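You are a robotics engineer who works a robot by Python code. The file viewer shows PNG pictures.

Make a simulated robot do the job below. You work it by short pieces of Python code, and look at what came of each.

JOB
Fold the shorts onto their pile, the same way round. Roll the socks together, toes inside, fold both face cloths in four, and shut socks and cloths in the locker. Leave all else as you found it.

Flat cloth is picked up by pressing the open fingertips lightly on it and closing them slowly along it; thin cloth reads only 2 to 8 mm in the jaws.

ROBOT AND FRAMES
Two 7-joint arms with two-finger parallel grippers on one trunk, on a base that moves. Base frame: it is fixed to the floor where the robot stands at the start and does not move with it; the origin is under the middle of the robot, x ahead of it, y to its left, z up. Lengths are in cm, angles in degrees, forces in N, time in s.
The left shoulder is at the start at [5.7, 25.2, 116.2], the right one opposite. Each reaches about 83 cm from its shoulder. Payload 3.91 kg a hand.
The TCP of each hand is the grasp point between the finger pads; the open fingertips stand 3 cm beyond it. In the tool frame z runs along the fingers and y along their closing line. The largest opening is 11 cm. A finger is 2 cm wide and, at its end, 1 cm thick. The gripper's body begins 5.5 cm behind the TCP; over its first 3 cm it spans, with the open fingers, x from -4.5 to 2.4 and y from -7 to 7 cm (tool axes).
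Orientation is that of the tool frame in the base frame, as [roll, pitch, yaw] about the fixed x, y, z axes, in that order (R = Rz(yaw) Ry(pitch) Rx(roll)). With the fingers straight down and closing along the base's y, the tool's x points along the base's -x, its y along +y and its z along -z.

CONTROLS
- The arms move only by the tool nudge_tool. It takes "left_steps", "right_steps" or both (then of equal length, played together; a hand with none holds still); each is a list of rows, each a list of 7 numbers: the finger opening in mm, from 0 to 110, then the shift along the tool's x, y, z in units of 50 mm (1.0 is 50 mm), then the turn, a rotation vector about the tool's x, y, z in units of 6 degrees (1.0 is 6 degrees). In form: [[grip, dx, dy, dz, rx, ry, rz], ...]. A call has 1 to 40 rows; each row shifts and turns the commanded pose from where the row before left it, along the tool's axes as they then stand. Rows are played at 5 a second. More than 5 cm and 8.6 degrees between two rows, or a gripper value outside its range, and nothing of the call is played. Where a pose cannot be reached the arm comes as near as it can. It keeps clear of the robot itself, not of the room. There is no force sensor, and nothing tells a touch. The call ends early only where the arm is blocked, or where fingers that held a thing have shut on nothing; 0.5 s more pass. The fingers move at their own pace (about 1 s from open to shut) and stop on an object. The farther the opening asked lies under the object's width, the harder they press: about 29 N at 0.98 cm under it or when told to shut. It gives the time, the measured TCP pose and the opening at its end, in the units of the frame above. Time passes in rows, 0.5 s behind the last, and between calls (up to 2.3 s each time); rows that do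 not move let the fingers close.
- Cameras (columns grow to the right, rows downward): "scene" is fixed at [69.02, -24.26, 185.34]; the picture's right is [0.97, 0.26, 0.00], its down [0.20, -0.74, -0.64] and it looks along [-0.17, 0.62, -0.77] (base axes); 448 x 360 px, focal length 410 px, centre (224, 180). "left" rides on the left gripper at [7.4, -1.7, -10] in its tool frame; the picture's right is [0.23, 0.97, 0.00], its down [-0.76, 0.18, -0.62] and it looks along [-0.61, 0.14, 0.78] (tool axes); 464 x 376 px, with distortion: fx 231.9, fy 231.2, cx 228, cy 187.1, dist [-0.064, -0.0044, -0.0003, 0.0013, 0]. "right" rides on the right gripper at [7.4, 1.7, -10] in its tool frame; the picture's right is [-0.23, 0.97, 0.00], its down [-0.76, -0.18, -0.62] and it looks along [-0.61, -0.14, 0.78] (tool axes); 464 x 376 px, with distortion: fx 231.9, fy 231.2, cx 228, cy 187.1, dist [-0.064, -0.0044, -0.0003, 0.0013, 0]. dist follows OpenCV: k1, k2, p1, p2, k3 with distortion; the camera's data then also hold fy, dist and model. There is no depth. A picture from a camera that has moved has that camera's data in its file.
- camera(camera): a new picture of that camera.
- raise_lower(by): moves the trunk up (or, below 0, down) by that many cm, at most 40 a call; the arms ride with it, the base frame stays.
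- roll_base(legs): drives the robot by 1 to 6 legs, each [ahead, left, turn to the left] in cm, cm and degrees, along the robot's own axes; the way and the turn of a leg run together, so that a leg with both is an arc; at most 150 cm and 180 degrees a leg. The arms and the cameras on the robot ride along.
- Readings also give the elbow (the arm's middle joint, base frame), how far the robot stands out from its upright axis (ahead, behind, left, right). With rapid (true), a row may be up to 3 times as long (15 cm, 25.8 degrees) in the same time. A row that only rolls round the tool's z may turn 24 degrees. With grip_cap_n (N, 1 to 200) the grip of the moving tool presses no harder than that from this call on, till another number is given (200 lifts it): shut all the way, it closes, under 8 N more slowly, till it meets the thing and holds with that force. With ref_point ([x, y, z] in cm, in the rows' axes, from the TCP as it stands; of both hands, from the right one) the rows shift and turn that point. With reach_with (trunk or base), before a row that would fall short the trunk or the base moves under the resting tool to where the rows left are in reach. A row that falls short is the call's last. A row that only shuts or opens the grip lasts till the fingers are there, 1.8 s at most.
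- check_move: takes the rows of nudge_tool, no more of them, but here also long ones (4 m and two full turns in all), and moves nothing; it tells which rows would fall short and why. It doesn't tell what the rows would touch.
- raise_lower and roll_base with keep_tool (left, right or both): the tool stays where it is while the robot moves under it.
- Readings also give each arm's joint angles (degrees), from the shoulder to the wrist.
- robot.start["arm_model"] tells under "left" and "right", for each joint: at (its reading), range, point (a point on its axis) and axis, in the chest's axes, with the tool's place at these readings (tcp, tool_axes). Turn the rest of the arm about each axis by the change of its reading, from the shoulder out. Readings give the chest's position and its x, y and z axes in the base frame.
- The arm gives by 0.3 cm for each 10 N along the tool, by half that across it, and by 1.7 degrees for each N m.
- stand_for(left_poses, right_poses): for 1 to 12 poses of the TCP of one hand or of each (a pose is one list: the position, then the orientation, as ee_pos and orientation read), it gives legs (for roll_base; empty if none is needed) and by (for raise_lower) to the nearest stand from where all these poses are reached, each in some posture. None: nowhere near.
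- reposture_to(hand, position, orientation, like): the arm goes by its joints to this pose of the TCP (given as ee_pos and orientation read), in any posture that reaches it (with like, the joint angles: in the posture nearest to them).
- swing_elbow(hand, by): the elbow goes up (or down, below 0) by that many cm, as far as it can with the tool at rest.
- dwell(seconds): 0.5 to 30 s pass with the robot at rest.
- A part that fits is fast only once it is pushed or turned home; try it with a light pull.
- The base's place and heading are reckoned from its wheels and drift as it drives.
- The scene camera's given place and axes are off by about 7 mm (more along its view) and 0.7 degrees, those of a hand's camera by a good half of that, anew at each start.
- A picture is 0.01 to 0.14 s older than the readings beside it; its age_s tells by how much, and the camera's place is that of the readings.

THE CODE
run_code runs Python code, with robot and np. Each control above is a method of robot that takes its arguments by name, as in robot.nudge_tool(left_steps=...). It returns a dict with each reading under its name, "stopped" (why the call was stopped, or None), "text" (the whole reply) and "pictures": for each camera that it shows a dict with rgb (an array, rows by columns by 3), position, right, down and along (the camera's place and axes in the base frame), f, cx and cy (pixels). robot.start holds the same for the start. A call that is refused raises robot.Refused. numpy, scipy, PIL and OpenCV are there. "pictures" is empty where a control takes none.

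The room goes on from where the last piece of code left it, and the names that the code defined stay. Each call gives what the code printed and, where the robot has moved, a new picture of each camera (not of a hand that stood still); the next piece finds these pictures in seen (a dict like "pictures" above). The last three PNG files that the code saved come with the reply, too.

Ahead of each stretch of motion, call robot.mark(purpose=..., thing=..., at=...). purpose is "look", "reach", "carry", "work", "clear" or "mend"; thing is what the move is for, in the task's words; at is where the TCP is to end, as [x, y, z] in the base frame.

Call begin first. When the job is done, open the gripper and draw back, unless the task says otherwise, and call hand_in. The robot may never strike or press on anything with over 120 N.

Request:
begin()

```text
The code runs in /workdir/runs/start0.
time: 0.0
left_ee_pos: [40.34, 37.88, 121.9]
left_orientation: [-179.9, -0.3, 179.8]
left_opening: 11.0
left_joint angles: [13.7, 128.9, 28.3, 103.3, 130.6, -93.3, 27.8]
left_elbow: [12.38, 50.21, 137.3]
right_ee_pos: [30.01, 2.84, 124.52]
right_orientation: [179.7, 0.5, 179.9]
right_opening: 11.0
right_joint angles: [145.3, 7.0, -71.0, 99.7, -55.2, 104.1, -77.5]
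right_elbow: [33.81, -26.4, 134.21]
trunk travel left (down, up): [-42.3, 9.1]
robot x, y, heading: [-0.01, 0.01, -0.1]
stands out: [45.0, 28.0, 58.0, 32.0]
chest position: [3.92, 0.0, 117.0]
chest axes: [[0.9114, 0.0, -0.4115], [0.0, 1.0, 0.0], [0.4115, 0.0, 0.9114]]
at 0 s; pictures: scene, right, left
```

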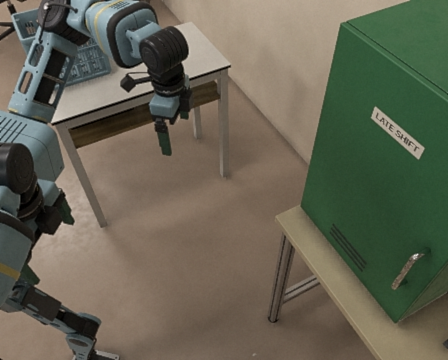

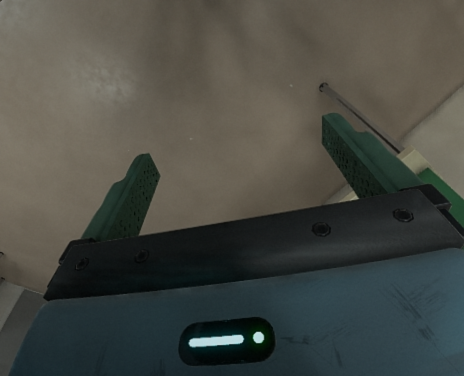

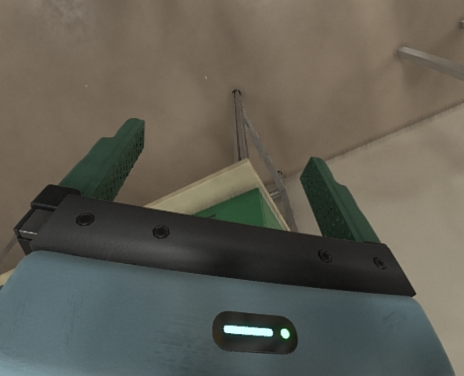

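```python
import numpy as np, cv2
from PIL import Image
s=robot.start
for k,v in s.items():
    if k not in('pictures',): print(k, v)
for c,p in s['pictures'].items():
    print(c,{k:v for k,v in p.items() if k!='rgb'})
def up(p,name,k=2.5):
    im=Image.fromarray(p['rgb']); im=im.resize((int(im.width*k),int(im.height*k)),Image.LANCZOS); im.save(name)
up(s['pictures']['scene'],'scene.png')
print([m for m in dir(robot) if not m.startswith('_')])
```

```text
stopped None
text time: 0.0
left_ee_pos: [40.34, 37.88, 121.9]
left_orientation: [-179.9, -0.3, 179.8]
left_opening: 11.0
left_joint angles: [13.7, 128.9, 28.3, 103.3, 130.6, -93.3, 27.8]
left_elbow: [12.38, 50.21, 137.3]
right_ee_pos: [30.01, 2.84, 124.52]
right_orientation: [179.7, 0.5, 179.9]
right_opening: 11.0
right_joint angles: [145.3, 7.0, -71.0, 99.7, -55.2, 104.1, -77.5]
right_elbow: [33.81, -26.4, 134.21]
trunk travel left (down, up): [-42.3, 9.1]
robot x, y, heading: [-0.01, 0.01, -0.1]
stands out: [45.0, 28.0, 58.0, 32.0]
chest position: [3.92, 0.0, 117.0]
chest axes: [[0.9114, 0.0, -0.4115], [0.0, 1.0, 0.0], [0.4115, 0.0, 0.9114]]
time 0.0
left_ee_pos [40.34, 37.88, 121.9]
left_orientation [-179.9, -0.3, 179.8]
left_opening 11.0
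left_joint angles [13.7, 128.9, 28.3, 103.3, 130.6, -93.3, 27.8]
left_elbow [12.38, 50.21, 137.3]
right_ee_pos [30.01, 2.84, 124.52]
right_orientation [179.7, 0.5, 179.9]
right_opening 11.0
right_joint angles [145.3, 7.0, -71.0, 99.7, -55.2, 104.1, -77.5]
right_elbow [33.81, -26.4, 134.21]
trunk travel left (down, up) [-42.3, 9.1]
robot x, y, heading [-0.01, 0.01, -0.1]
stands out [45.0, 28.0, 58.0, 32.0]
chest position [3.92, 0.0, 117.0]
chest axes [[0.9114, 0.0, -0.4115], [0.0, 1.0, 0.0], [0.4115, 0.0, 0.9114]]
arm_model {'left': {'at': [13.74, 128.9, 28.25, 103.28, 130.58, -93.29, 27.8], 'range': [[-66.0, 170.0], [-23.0, 147.0], [-147.0, 147.0], [2.0, 144.0], [-164.0, 164.0], [-115.0, 115.0], [-172.0, 172.0]], 'point': [[2.0, 18.2, 0.0], [2.0, 25.2, 0.0], [0.51, 32.97, 6.09], [-0.66, 50.21, 22.0], [7.12, 47.67, 28.22], [23.45, 37.9, 36.83], [25.69, 37.89, 31.8]], 'axis': [[0.0, -1.0, 0.0], [0.9714, 0.0, 0.2376], [0.1492, -0.7782, -0.61], [0.6226, 0.5532, -0.5535], [-0.7819, 0.468, -0.4118], [-0.4287, -0.8833, -0.1898], [-0.407, 0.0013, 0.9134]], 'slides': [False, False, False, False, False, False, False], 'tcp': [31.19, 37.87, 19.47], 'tool_axes': [[-0.9134, 0.0028, -0.407], [0.0031, 1.0, 0.0], [0.407, -0.0013, -0.9134]]}, 'right': {'at': [145.34, 7.0, -71.02, 99.68, -55.21, 104.11, -77.52], 'range': [[-66.0, 170.0], [-23.0, 147.0], [-147.0, 147.0], [2.0, 144.0], [-164.0, 164.0], [-115.0, 115.0], [-172.0, 172.0]], 'point': [[2.0, -18.2, 0.0], [2.0, -25.2, 0.0], [7.64, -26.42, 8.15], [20.18, -26.44, 28.01], [18.86, -17.03, 31.92], [12.72, 2.73, 34.82], [15.03, 2.76, 29.83]], 'axis': [[0.0, -1.0, 0.0], [0.8225, 0.0, -0.5688], [0.5645, -0.1218, 0.8164], [-0.8003, -0.3228, 0.5053], [-0.294, 0.9457, 0.1385], [-0.8858, -0.2151, -0.4112], [0.4199, 0.0057, -0.9076]], 'slides':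 [False, False, False, False, False, False, False], 'tcp': [20.7, 2.83, 17.57], 'tool_axes': [[-0.9076, 0.001, -0.4199], [-0.0015, 1.0, 0.0055], [0.4199, 0.0057, -0.9076]]}}
scene {'position': array([ 69.02, -24.26, 185.34]), 'right': array([0.9664, 0.2572, 0.    ]), 'down': array([ 0.1969, -0.7398, -0.6433]), 'along': array([-0.1655,  0.6217, -0.7656]), 'f': 409.7, 'cx': 224.0, 'cy': 180.0, 'age_s': 0.115}
right {'position': array([ 22.54,   4.56, 134.42]), 'right': array([0.2278, 0.9737, 0.0076]), 'down': array([ 0.755 , -0.1816,  0.63  ]), 'along': array([ 0.6148, -0.1378, -0.7766]), 'f': 231.9, 'cx': 228.0, 'cy': 187.1, 'fy': 231.2, 'dist': array([-0.064 , -0.0044, -0.0003,  0.0013,  0.    ]), 'model': 'radial', 'age_s': 0.02}
left {'position': array([ 32.98,  36.1 , 132.01]), 'right': array([-2.247e-01,  9.744e-01, -7.000e-04]), 'down': array([0.7644, 0.1768, 0.6199]), 'along': array([ 0.6042,  0.1387, -0.7847]), 'f': 231.9, 'cx': 228.0, 'cy': 187.1, 'fy': 231.2, 'dist': array([-0.064 , -0.0044, -0.0003,  0.0013,  0.    ]), 'model': 'radial', 'age_s': 0.047}
['Refused', 'start']
at 0 s; pictures: scene.png
```

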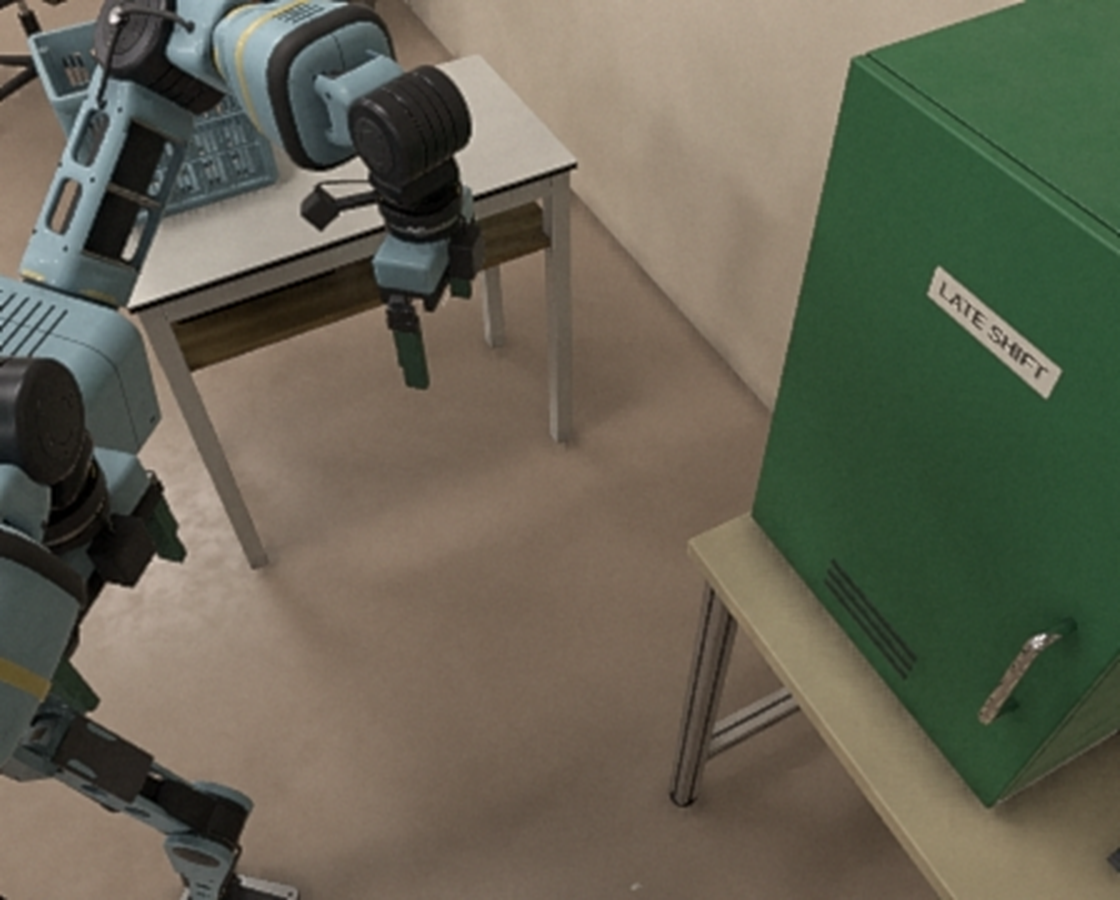

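```python
from scipy.spatial.transform import Rotation as Rot
def ray(p,u,v):
    if 'dist' in p:
        K=np.array([[p['f'],0,p['cx']],[0,p['fy'],p['cy']],[0,0,1.]])
        x,y=cv2.undistortPoints(np.array([[[u,v]]],float),K,np.array(p['dist'],float))[0,0]
    else:
        x=(u-p['cx'])/p['f']; y=(v-p['cy'])/p['f']
    d=np.array(p['along'])+x*np.array(p['right'])+y*np.array(p['down'])
    return np.array(p['position'],float), d/np.linalg.norm(d)
def onz(p,u,v,z):
    o,d=ray(p,u,v); return o+d*(z-o[2])/d[2]
def onplane(p,u,v,p0,n):
    o,d=ray(p,u,v); return o+d*np.dot(np.array(p0)-o,n)/np.dot(d,n)
def proj(p,X):
    X=np.atleast_2d(np.array(X,float))-np.array(p['position'])
    c=np.stack([X@p['right'],X@p['down'],X@p['along']],1)
    x=c[:,0]/c[:,2]; y=c[:,1]/c[:,2]
    if 'dist' in p:
        k1,k2,p1,p2,k3=p['dist']; r2=x*x+y*y; f=1+k1*r2+k2*r2**2+k3*r2**3
        x,y=x*f+2*p1*x*y+p2*(r2+2*x*x), y*f+p1*(r2+2*y*y)+2*p2*x*y
        return np.stack([x*p['f']+p['cx'],y*p['fy']+p['cy']],1)
    return np.stack([x*p['f']+p['cx'],y*p['f']+p['cy']],1)
def tri(*obs):
    A=np.zeros((3,3));b=np.zeros(3);rs=[]
    for p,u,v in obs:
        o,d=ray(p,u,v); M=np.eye(3)-np.outer(d,d); A+=M;b+=M@o;rs.append((o,M))
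    X=np.linalg.solve(A,b); return X,[round(float(np.linalg.norm(M@(X-o))),2) for o,M in rs]
np.set_printoptions(precision=2,suppress=True)
P=s['pictures'];S=P['scene'];L=P['left'];R=P['right']
print('leg foot',onz(S,273,320,0),onz(L,237,92,0),onz(R,324,87,0))
print('table corner',tri((S,276,217),(L,248,158)), tri((S,276,217),(L,248,158),(R,412,149)))
print('locker corner',tri((S,301,206),(L,257,188)))
for z in (72,75,78,80):
    print(z,onz(S,276,217,z),onz(S,380,359,z),onz(S,301,206,z),onz(S,396,322,z))
print('side table legs',onz(S,103,226,0),onz(S,224,176,0))
print('wall', onz(S,230,80,0),onz(S,308,165,0))
up(L,'l.png');up(R,'r.png')
```

```text
leg foot [72.29 50.91  0.  ] [68.13 49.17  0.  ] [70.64 49.88  0.  ]
table corner (array([64.77, 50.  , 78.56]), [1.86, 1.86]) (array([64.96, 49.68, 78.64]), [1.95, 1.83, 0.63])
locker corner (array([72. , 54.5, 81.1]), [1.57, 1.57])
72 [65.57 56.58 72.  ] [100.26  18.67  72.  ] [73.04 63.31 72.  ] [104.39  30.    72.  ]
75 [65.66 54.44 75.  ] [99.43 17.53 75.  ] [72.94 61.   75.  ] [103.45  28.56  75.  ]
78 [65.75 52.3  78.  ] [98.61 16.39 78.  ] [72.83 58.68 78.  ] [102.51  27.13  78.  ]
80 [65.82 50.88 80.  ] [98.06 15.64 80.  ] [72.76 57.13 80.  ] [101.89  26.17  80.  ]
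side table legs [-25.84  78.09   0.  ] [ 28.15 129.25   0.  ]
wall [  8.29 221.21   0.  ] [ 75.37 150.96   0.  ]
at 0 s; pictures: l.png, r.png
```

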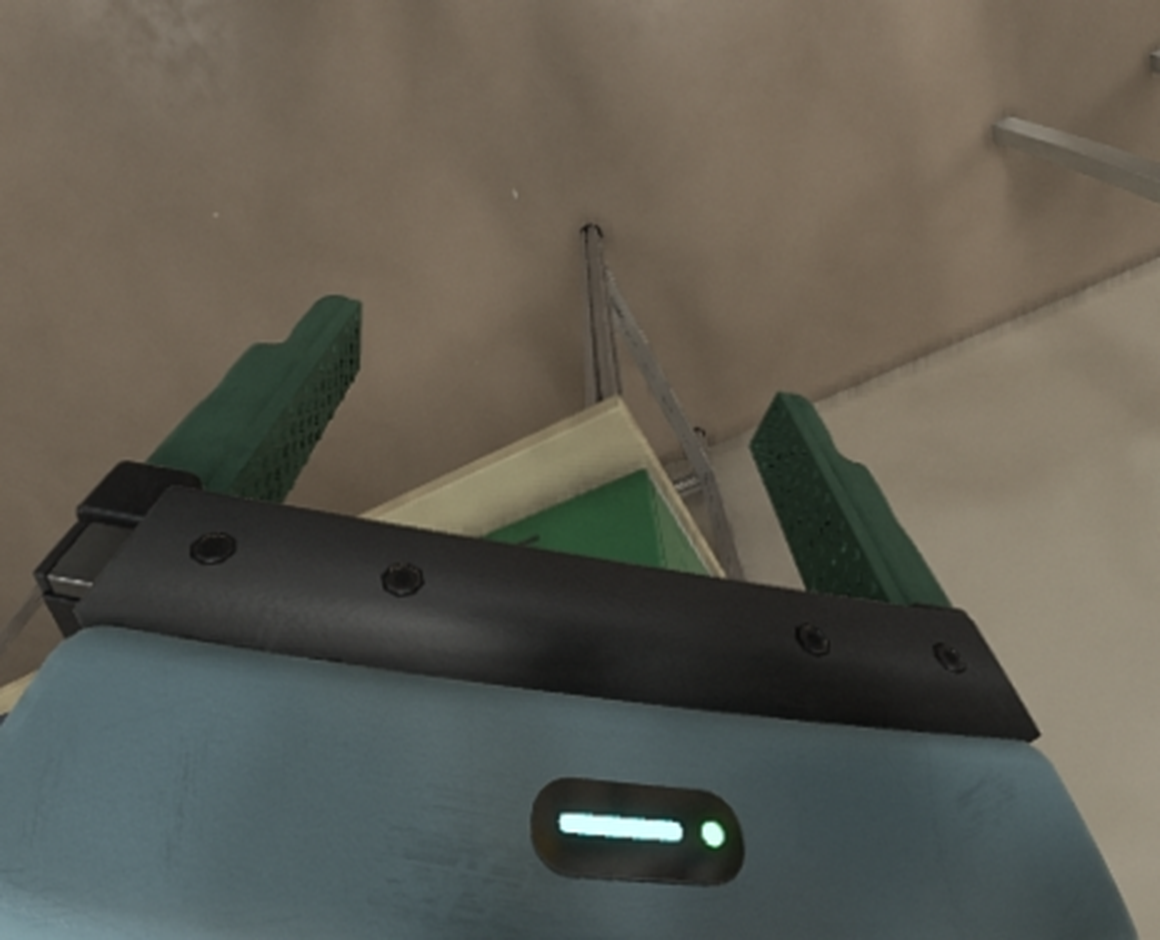

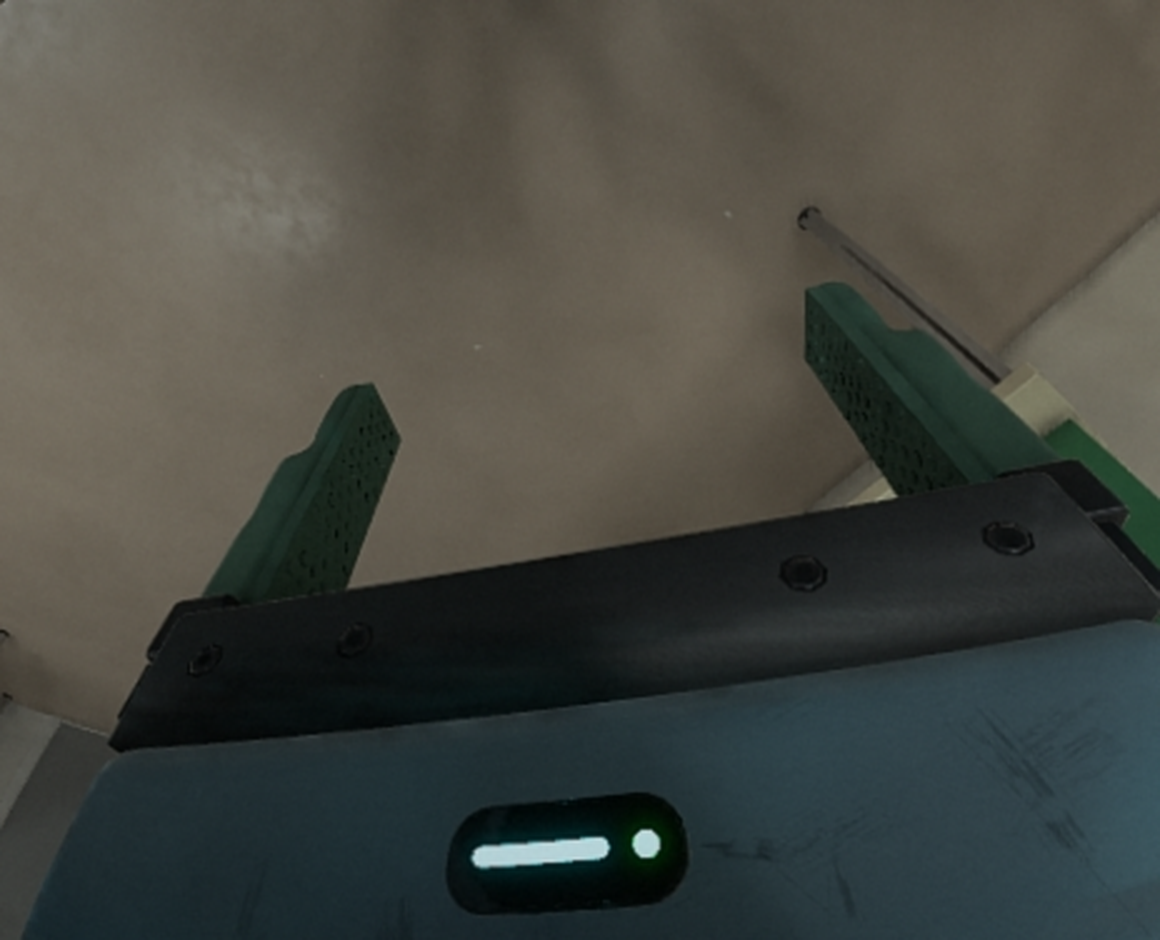

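```python
def ortho(p,z,x0,x1,y0,y1,res=1.0,frame=None):
    # picture with +x up, +y left
    xs=np.arange(x1,x0,-1/res); ys=np.arange(y1,y0,-1/res)
    X,Y=np.meshgrid(xs,ys,indexing='ij')
    W=np.stack([X.ravel(),Y.ravel(),np.full(X.size,z)],1)
    if frame is not None: W=frame(W)
    uv=proj(p,W); D=W-np.array(p['position']); dep=D@p['along']
    bad=(dep<=0)|(np.linalg.norm(D,axis=1)>2.2*dep)
    uv[bad]=-10
    return cv2.remap(p['rgb'],uv[:,0].reshape(X.shape).astype(np.float32),uv[:,1].reshape(X.shape).astype(np.float32),cv2.INTER_CUBIC)
ims=[ortho(p,0,-60,260,-220,160,1.5) for p in (S,L,R)]
Image.fromarray(np.hstack(ims)).save('o.png')
print(onz(R,1,253,0),onz(R,2,278,0),onz(R,25,289,0),onz(R,44,298,0),onz(R,0,0,0))
```

```text
[ 161.33 -280.45    0.  ] [ 206.51 -330.72    0.  ] [ 234.78 -317.94    0.  ] [ 260.42 -308.06    0.  ] [ -16.25 -103.53    0.  ]
at 0 s; pictures: o.png
```

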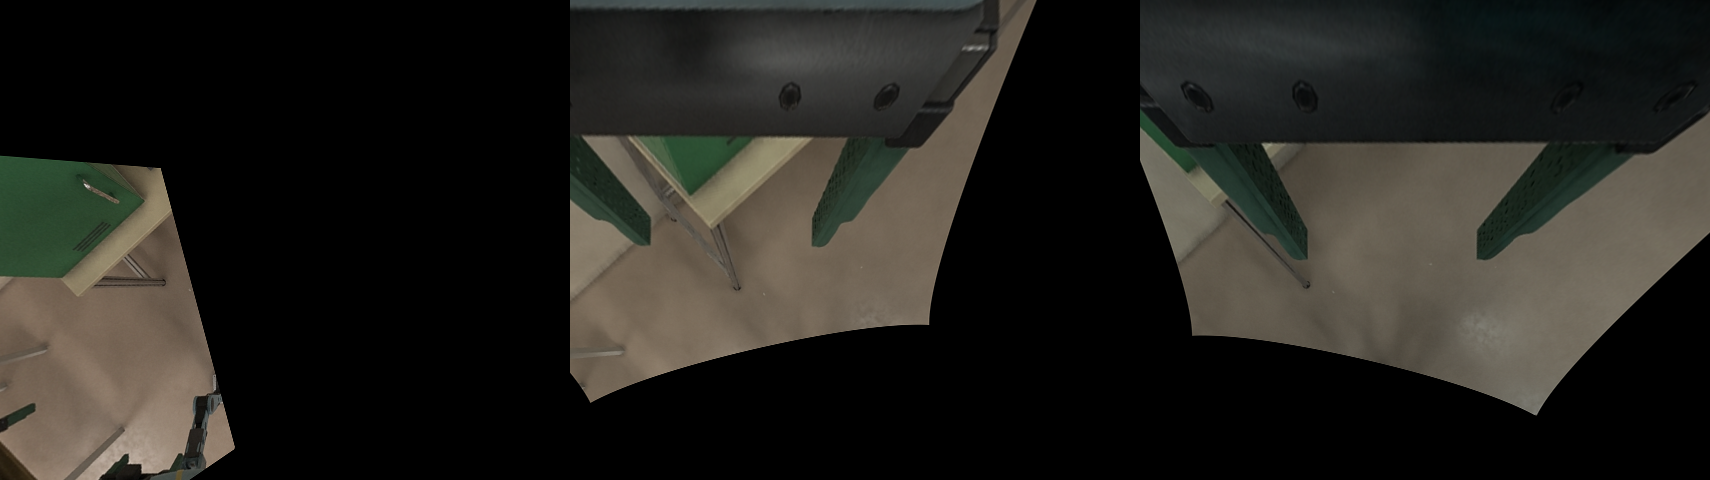

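```python
def leg_to(cur,tgt):
    th=np.radians(tgt[2]-cur[2]); h=np.radians(cur[2])
    d=np.array(tgt[:2])-np.array(cur[:2])
    a=h+th/2; k=1 if abs(th)<1e-6 else (th/2)/np.sin(th/2)
    return [float(k*(d[0]*np.cos(a)+d[1]*np.sin(a))),float(k*(-d[0]*np.sin(a)+d[1]*np.cos(a))),float(np.degrees(th))]
n=np.array([np.cos(np.radians(43)),np.sin(np.radians(43))]); t=np.array([n[1],-n[0]])
tg=30*n+105*t
leg=leg_to([0,0,-0.1],[*tg,43]); print(tg,leg)
robot.mark(purpose="reach",thing="table with the shorts",at=[float(tg[0]+30*n[0]),float(tg[1]+30*n[1]),124])
r=robot.roll_base(legs=[leg]); print(r['text'])
for c,p in r['pictures'].items(): print(c,{k:v for k,v in p.items() if k!='rgb'})
```

```text
[ 93.55 -56.33] [68.0642628261822, -88.71783450423847, 43.1]
time: 9.1
left_ee_pos: [98.59, -2.65, 121.9]
left_orientation: [-179.9, -0.3, -137.7]
left_opening: 11.0
left_joint angles: [13.7, 128.9, 28.2, 103.3, 130.6, -93.3, 27.8]
left_elbow: [69.7, -12.4, 137.31]
right_ee_pos: [114.59, -35.48, 124.51]
right_orientation: [179.7, 0.5, -137.7]
right_opening: 11.0
right_joint angles: [140.4, 5.1, -65.7, 99.7, -58.7, 108.8, -74.3]
right_elbow: [137.52, -52.9, 132.01]
trunk travel left (down, up): [-42.3, 9.1]
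robot x, y, heading: [94.47, -57.49, 42.8]
stands out: [45.0, 28.0, 58.0, 32.0]
chest position: [97.23, -55.19, 117.02]
chest axes: [[0.6731, 0.6148, -0.411], [-0.6745, 0.7382, -0.0003], [0.3032, 0.2775, 0.9116]]
cut short: leg 1
at 9 s; pictures: scene, right, left
```

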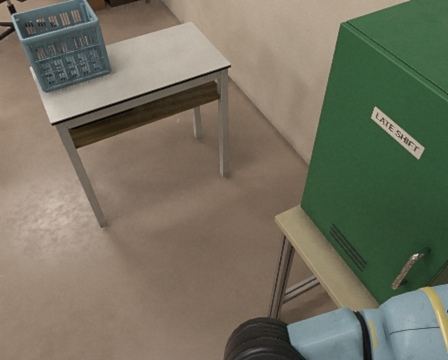

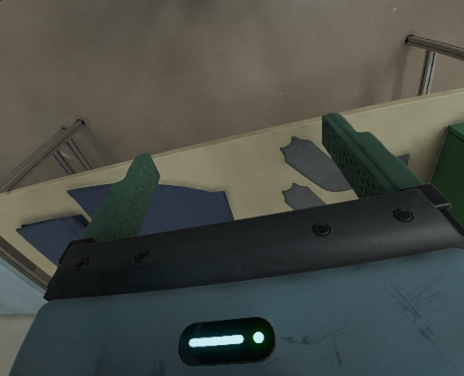

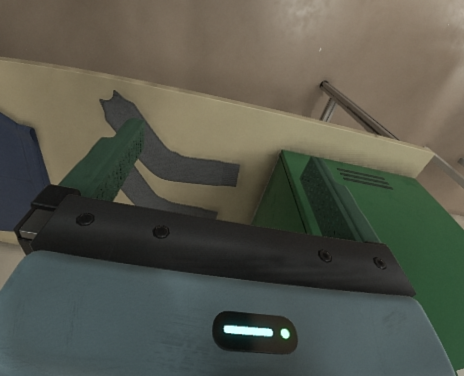

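```python
print({k:v for k,v in r.items() if k not in('text','pictures')})
H=np.radians(43.0)
def T2B(W):  # table frame (a = ahead, b = left) -> base frame
    W=np.array(W,float); c,s_=np.cos(H),np.sin(H); o=W.copy()
    o[...,0]=c*W[...,0]-s_*W[...,1]; o[...,1]=s_*W[...,0]+c*W[...,1]; return o
def B2T(W):
    W=np.array(W,float); c,s_=np.cos(H),np.sin(H); o=W.copy()
    o[...,0]=c*W[...,0]+s_*W[...,1]; o[...,1]=-s_*W[...,0]+c*W[...,1]; return o
A=dict(seen)
def up(p,name,k=2.5,flip=False):
    im=Image.fromarray(p['rgb']); im=im.resize((int(im.width*k),int(im.height*k)),Image.LANCZOS)
    if flip: im=im.rotate(180)
    im.save(name)
ims=[ortho(A[c],78,60,150,-260,10,4,T2B) for c in('left','right')]
Image.fromarray(np.vstack(ims)).save('o.png')
up(A['left'],'l.png');up(A['right'],'r.png')
```

```text
{'stopped': None, 'time': 9.1, 'left_ee_pos': [98.59, -2.65, 121.9], 'left_orientation': [-179.9, -0.3, -137.7], 'left_opening': 11.0, 'left_joint angles': [13.7, 128.9, 28.2, 103.3, 130.6, -93.3, 27.8], 'left_elbow': [69.7, -12.4, 137.31], 'right_ee_pos': [114.59, -35.48, 124.51], 'right_orientation': [179.7, 0.5, -137.7], 'right_opening': 11.0, 'right_joint angles': [140.4, 5.1, -65.7, 99.7, -58.7, 108.8, -74.3], 'right_elbow': [137.52, -52.9, 132.01], 'trunk travel left (down, up)': [-42.3, 9.1], 'robot x, y, heading': [94.47, -57.49, 42.8], 'stands out': [45.0, 28.0, 58.0, 32.0], 'chest position': [97.23, -55.19, 117.02], 'chest axes': [[0.6731, 0.6148, -0.411], [-0.6745, 0.7382, -0.0003], [0.3032, 0.2775, 0.9116]], 'cut short': 'leg 1'}
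at 9 s; pictures: o.png, l.png, r.png
```

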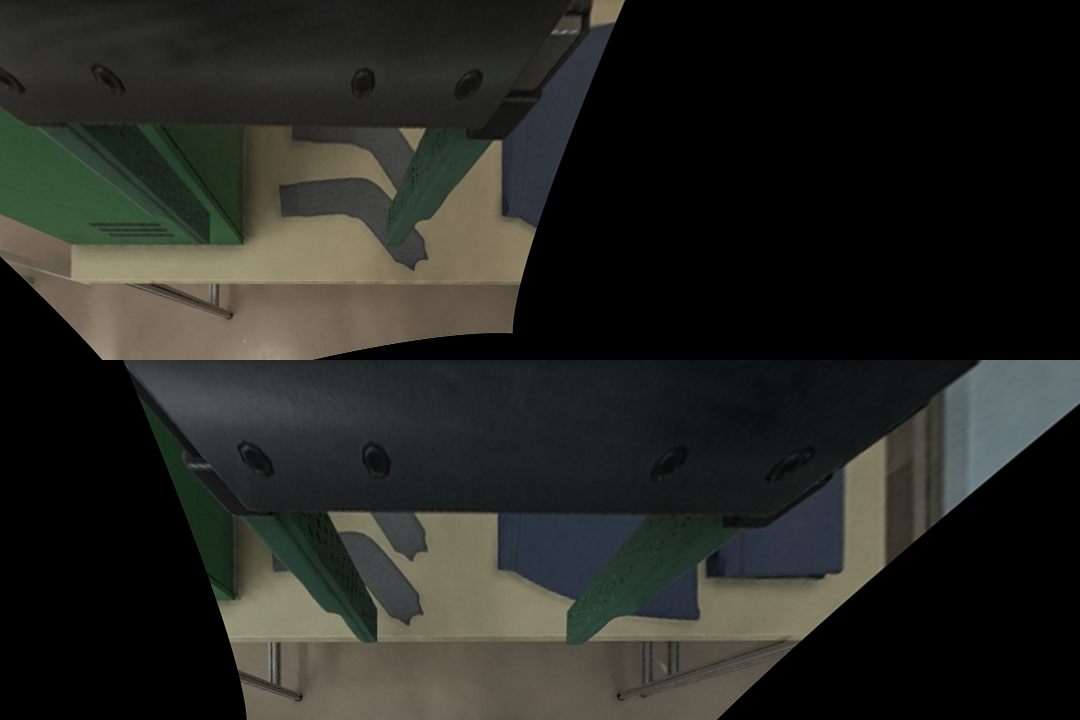

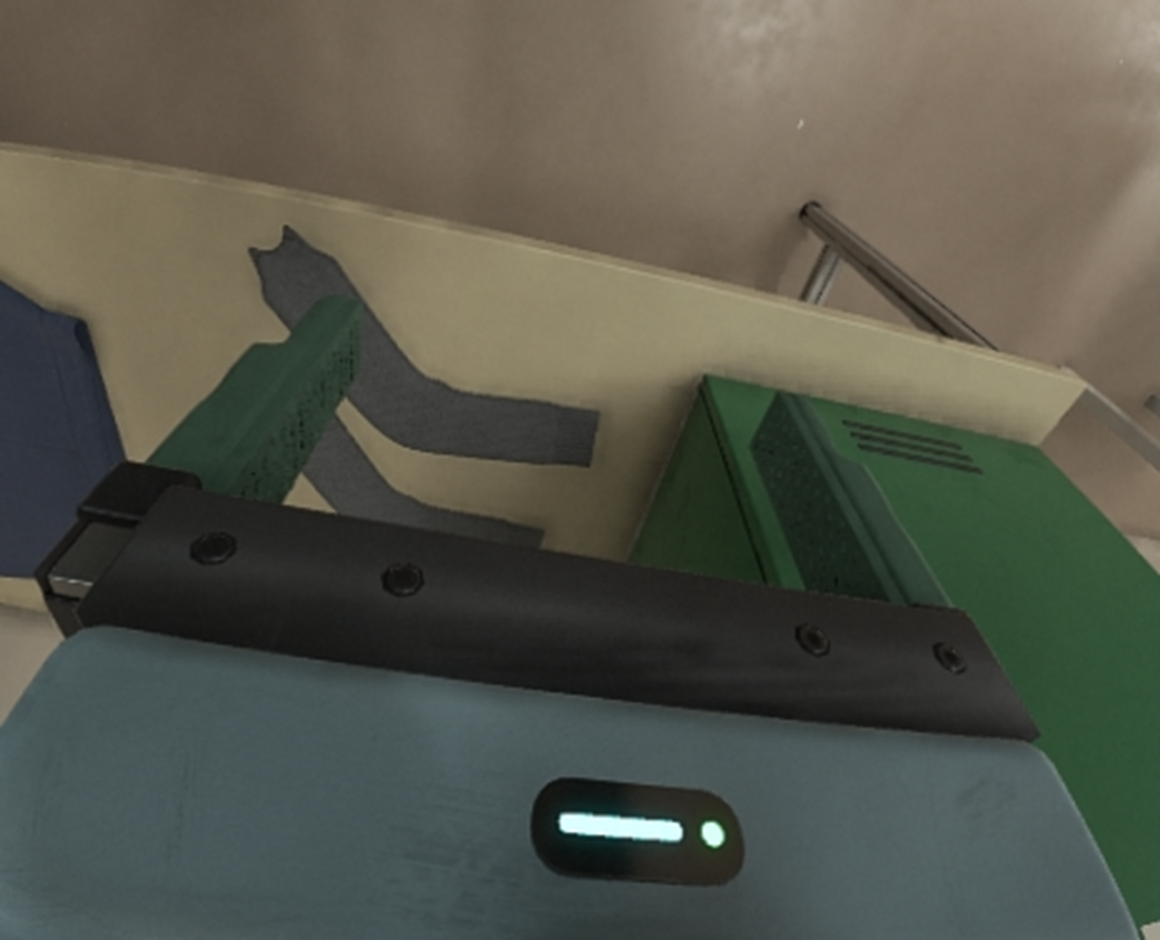

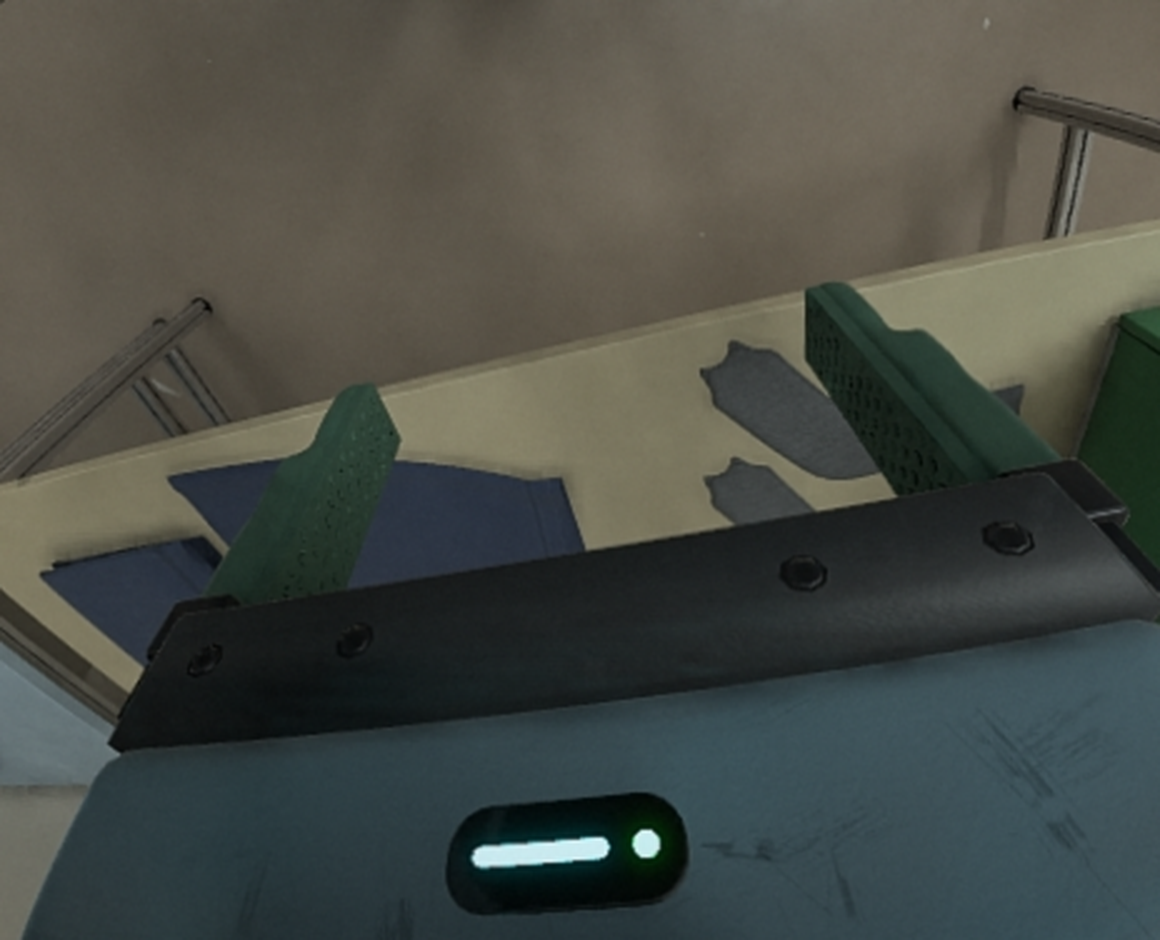

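```python
for uv in [(88,322),(100,322),(118,355),(95,350),(50,300),(15,290),(62,160)]:
    print(uv,onplane(S,*uv,[0,0,0],[0,1,0]),onplane(S,*uv,[0,8,0],[0,1,0]))
L1,R1=A['left'],A['right']
for l,rr in [((287,227),(734,341)),((249,249),(700,369)),((598,411),(1023,385)),((705,376),(1121,316)),((83,320),(561,478))]:
    X,e=tri((L1,l[0]/2.5-.3,l[1]/2.5-.3),(R1,rr[0]/2.5-.3,rr[1]/2.5-.3)); print(B2T(X),e)
print('legs',B2T(onz(R1,1020/2.5,98/2.5,0)),B2T(onz(L1,810/2.5,210/2.5,0)),B2T(onz(R1,203/2.5,305/2.5,0)),B2T(onz(R1,160/2.5,323/2.5,0)))
print(B2T([94.47,-57.49,0]))
im=Image.fromarray(S['rgb'][120:360,0:160]).resize((800,1200),Image.LANCZOS); im.save('a.png')
```

```text
(88, 322) [32.79  0.   99.66] [20.84  8.   71.41]
(100, 322) [ 36.13   0.   101.91] [25.28  8.   74.39]
(118, 355) [35.4  0.  79.8] [24.31  8.   45.  ]
(95, 350) [28.74  0.   78.18] [15.46  8.   42.84]
(50, 300) [ 26.51   0.   107.09] [12.49  8.   81.29]
(15, 290) [ 18.68   0.   107.35] [ 2.08  8.   81.63]
(62, 160) [ 44.71   0.   153.31] [ 36.69   8.   142.75]
[ 81.89 -92.13  80.81] [0.34, 0.34]
[ 84.61 -95.83  80.45] [0.27, 0.27]
[ 93.98 -61.31  81.79] [0.31, 0.31]
[ 87.74 -51.92  81.54] [0.24, 0.24]
[  94.95 -113.61   80.91] [0.48, 0.48]
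legs [ 84.5 -12.8   0. ] [ 83.09 -12.95   0.  ] [  85.06 -203.63    0.  ] [  86.17 -217.8     0.  ]
[  29.88 -106.47    0.  ]
at 9 s; pictures: a.png
```

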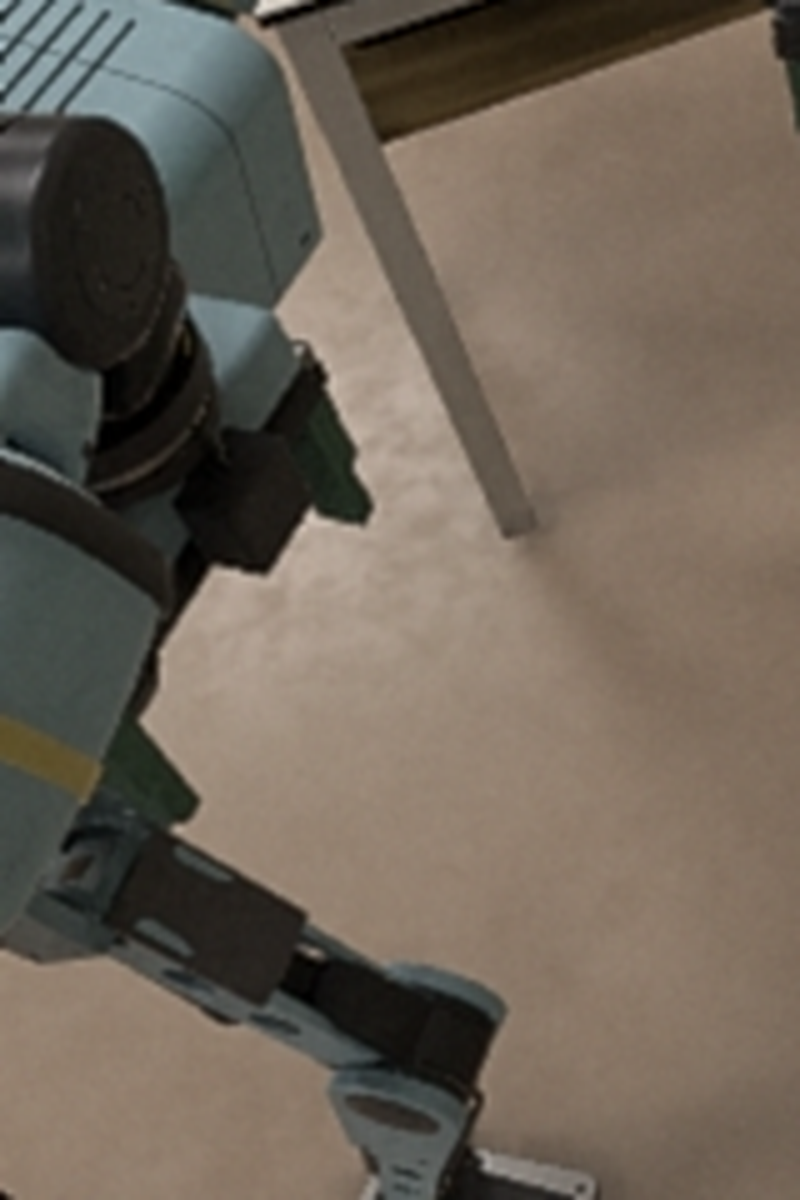

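```python
def base_now(r): return r['robot x, y, heading']
def go_base(a,b,h=43.0,**kw):
    global r
    tg=T2B([a,b,0]); leg=leg_to(base_now(r),[tg[0],tg[1],h])
    r=robot.roll_base(legs=[leg],**kw); 
    print('stopped',r['stopped'],'| cut',r.get('cut short'),'| base',B2T([*base_now(r)[:2],0])[:2],base_now(r)[2]); return r
def mark(purpose,thing,at): robot.mark(purpose=purpose,thing=thing,at=[round(float(x),1) for x in T2B(at)])
mark("reach","shorts",[80,-147,124])
go_base(50,-150); print(r['text'])
```

```text
stopped None | cut None | base [  49.52 -150.02] 42.3
time: 13.3
left_ee_pos: [143.18, -21.09, 121.96]
left_orientation: [-180.0, -0.3, -137.7]
left_opening: 11.0
left_joint angles: [13.7, 128.9, 28.2, 103.3, 130.6, -93.3, 27.8]
left_elbow: [114.09, -30.8, 137.3]
right_ee_pos: [159.14, -53.92, 124.53]
right_orientation: [179.6, 0.5, -137.7]
right_opening: 11.0
right_joint angles: [140.4, 5.1, -65.7, 99.7, -58.7, 108.8, -74.3]
right_elbow: [181.99, -71.21, 132.0]
trunk travel left (down, up): [-42.3, 9.1]
robot x, y, heading: [138.53, -75.94, 42.3]
stands out: [45.0, 28.0, 58.0, 32.0]
chest position: [141.8, -73.63, 117.01]
chest axes: [[0.6727, 0.6152, -0.4111], [-0.6746, 0.7382, 0.0008], [0.304, 0.2768, 0.9116]]
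at 13 s; pictures: scene, right, left
```

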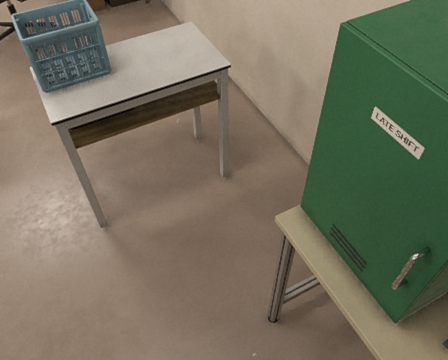

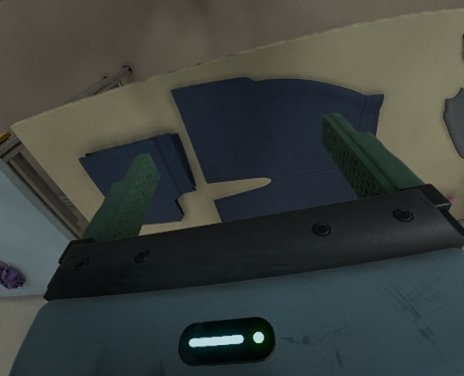

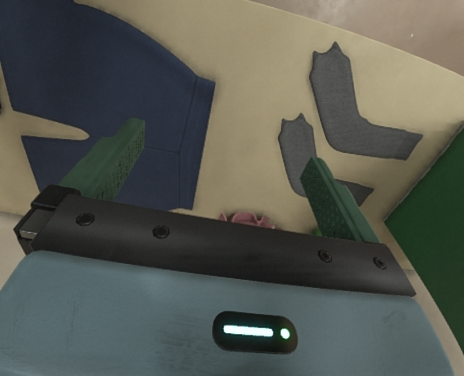

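```python
A2=dict(seen)
ims=[ortho(A2[c],81,70,160,-230,-30,6,T2B) for c in('left','right')]
Image.fromarray(np.vstack(ims)).save('o.png')
up(A2['left'],'l.png',flip=True);up(A2['right'],'r.png',flip=True)
```

```text
at 13 s; pictures: o.png, l.png, r.png
```

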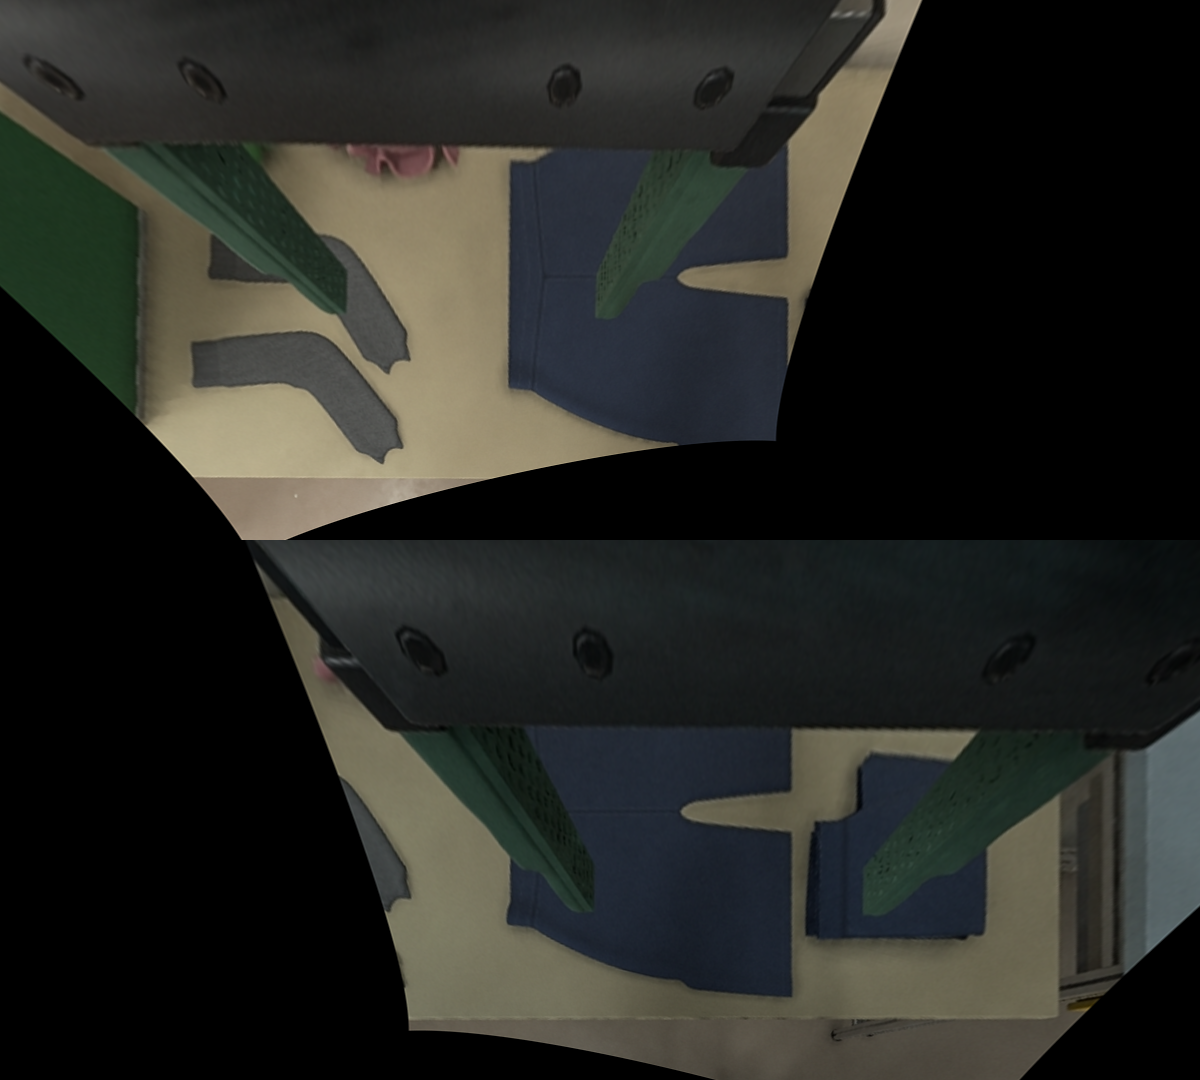

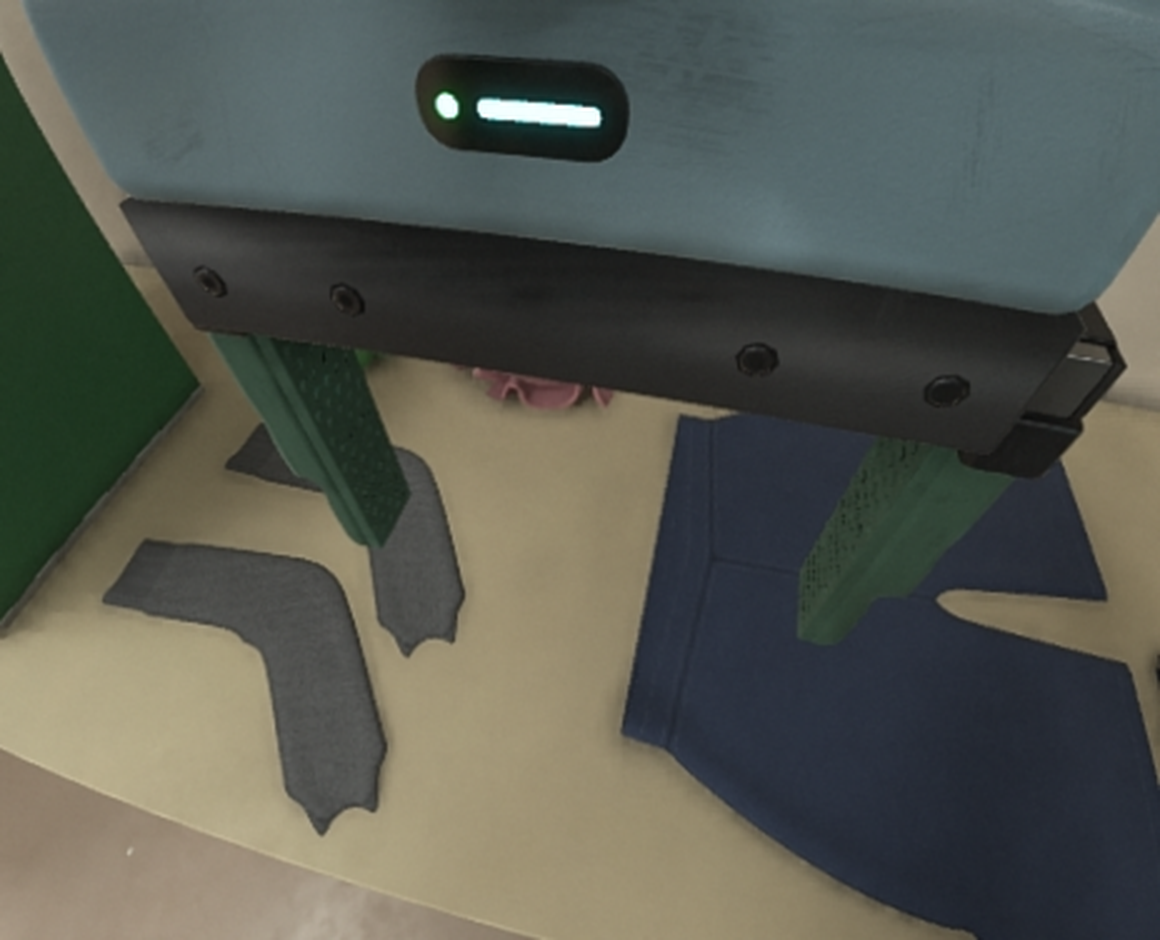

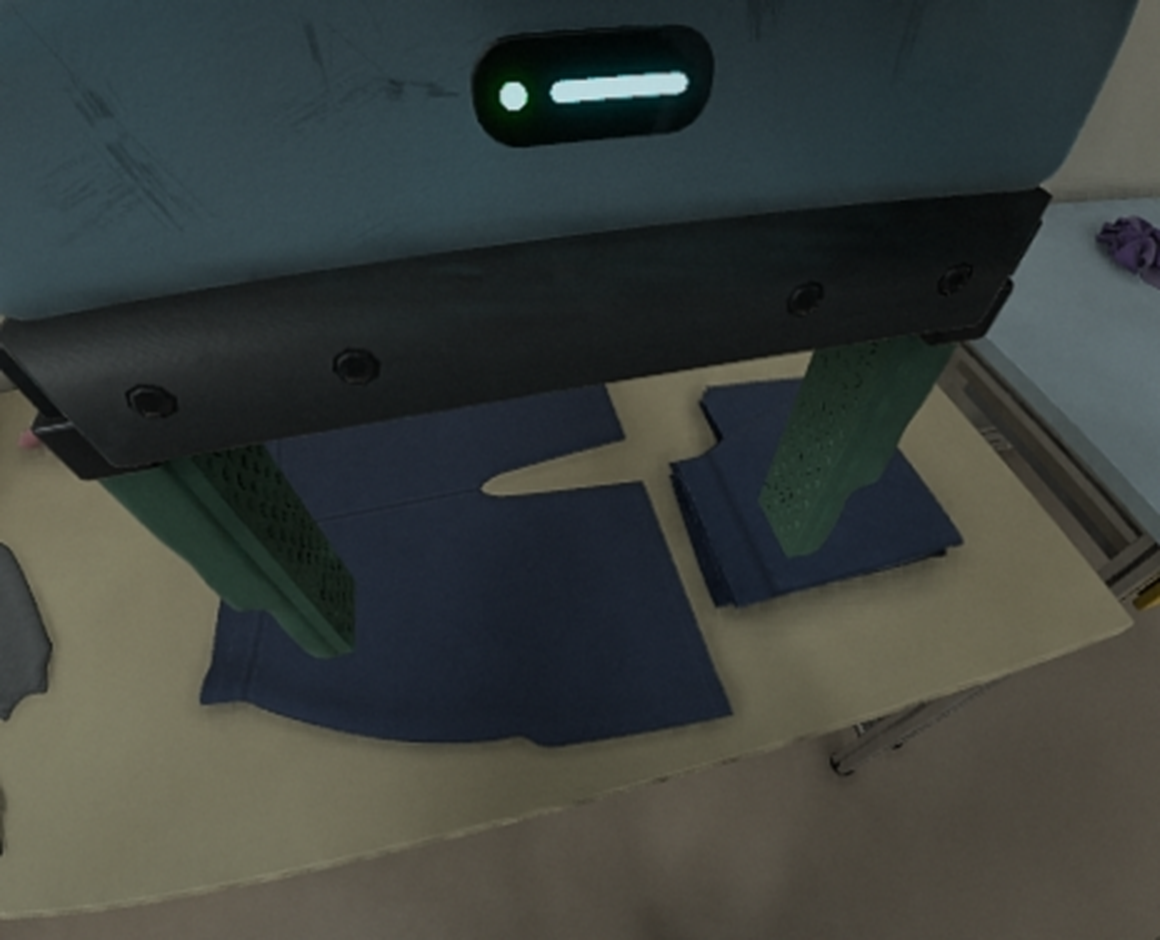

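```python
def enh(a,g=0.6,lo=None,hi=None):
    a=a.astype(float); lo=np.percentile(a,0.5) if lo is None else lo; hi=np.percentile(a,99.5) if hi is None else hi
    return (np.clip((a-lo)/(hi-lo),0,1)**g*255).astype(np.uint8)
def crop(p,u0,v0,u1,v1,name,k=6,flip=True,**kw):
    im=Image.fromarray(enh(p['rgb'][v0:v1,u0:u1],**kw)); im=im.resize((im.width*k,im.height*k),Image.BICUBIC)
    (im.rotate(180) if flip else im).save(name)
crop(A2['right'],65,115,225,235,'a.png',k=7,g=0.8,lo=10,hi=90)
crop(A['right'],5,175,135,285,'b.png',k=7,g=0.8,lo=10,hi=100)
crop(A2['left'],200,195,340,250,'c.png',k=7,g=0.9)
```

```text
at 13 s; pictures: a.png, b.png, c.png
```

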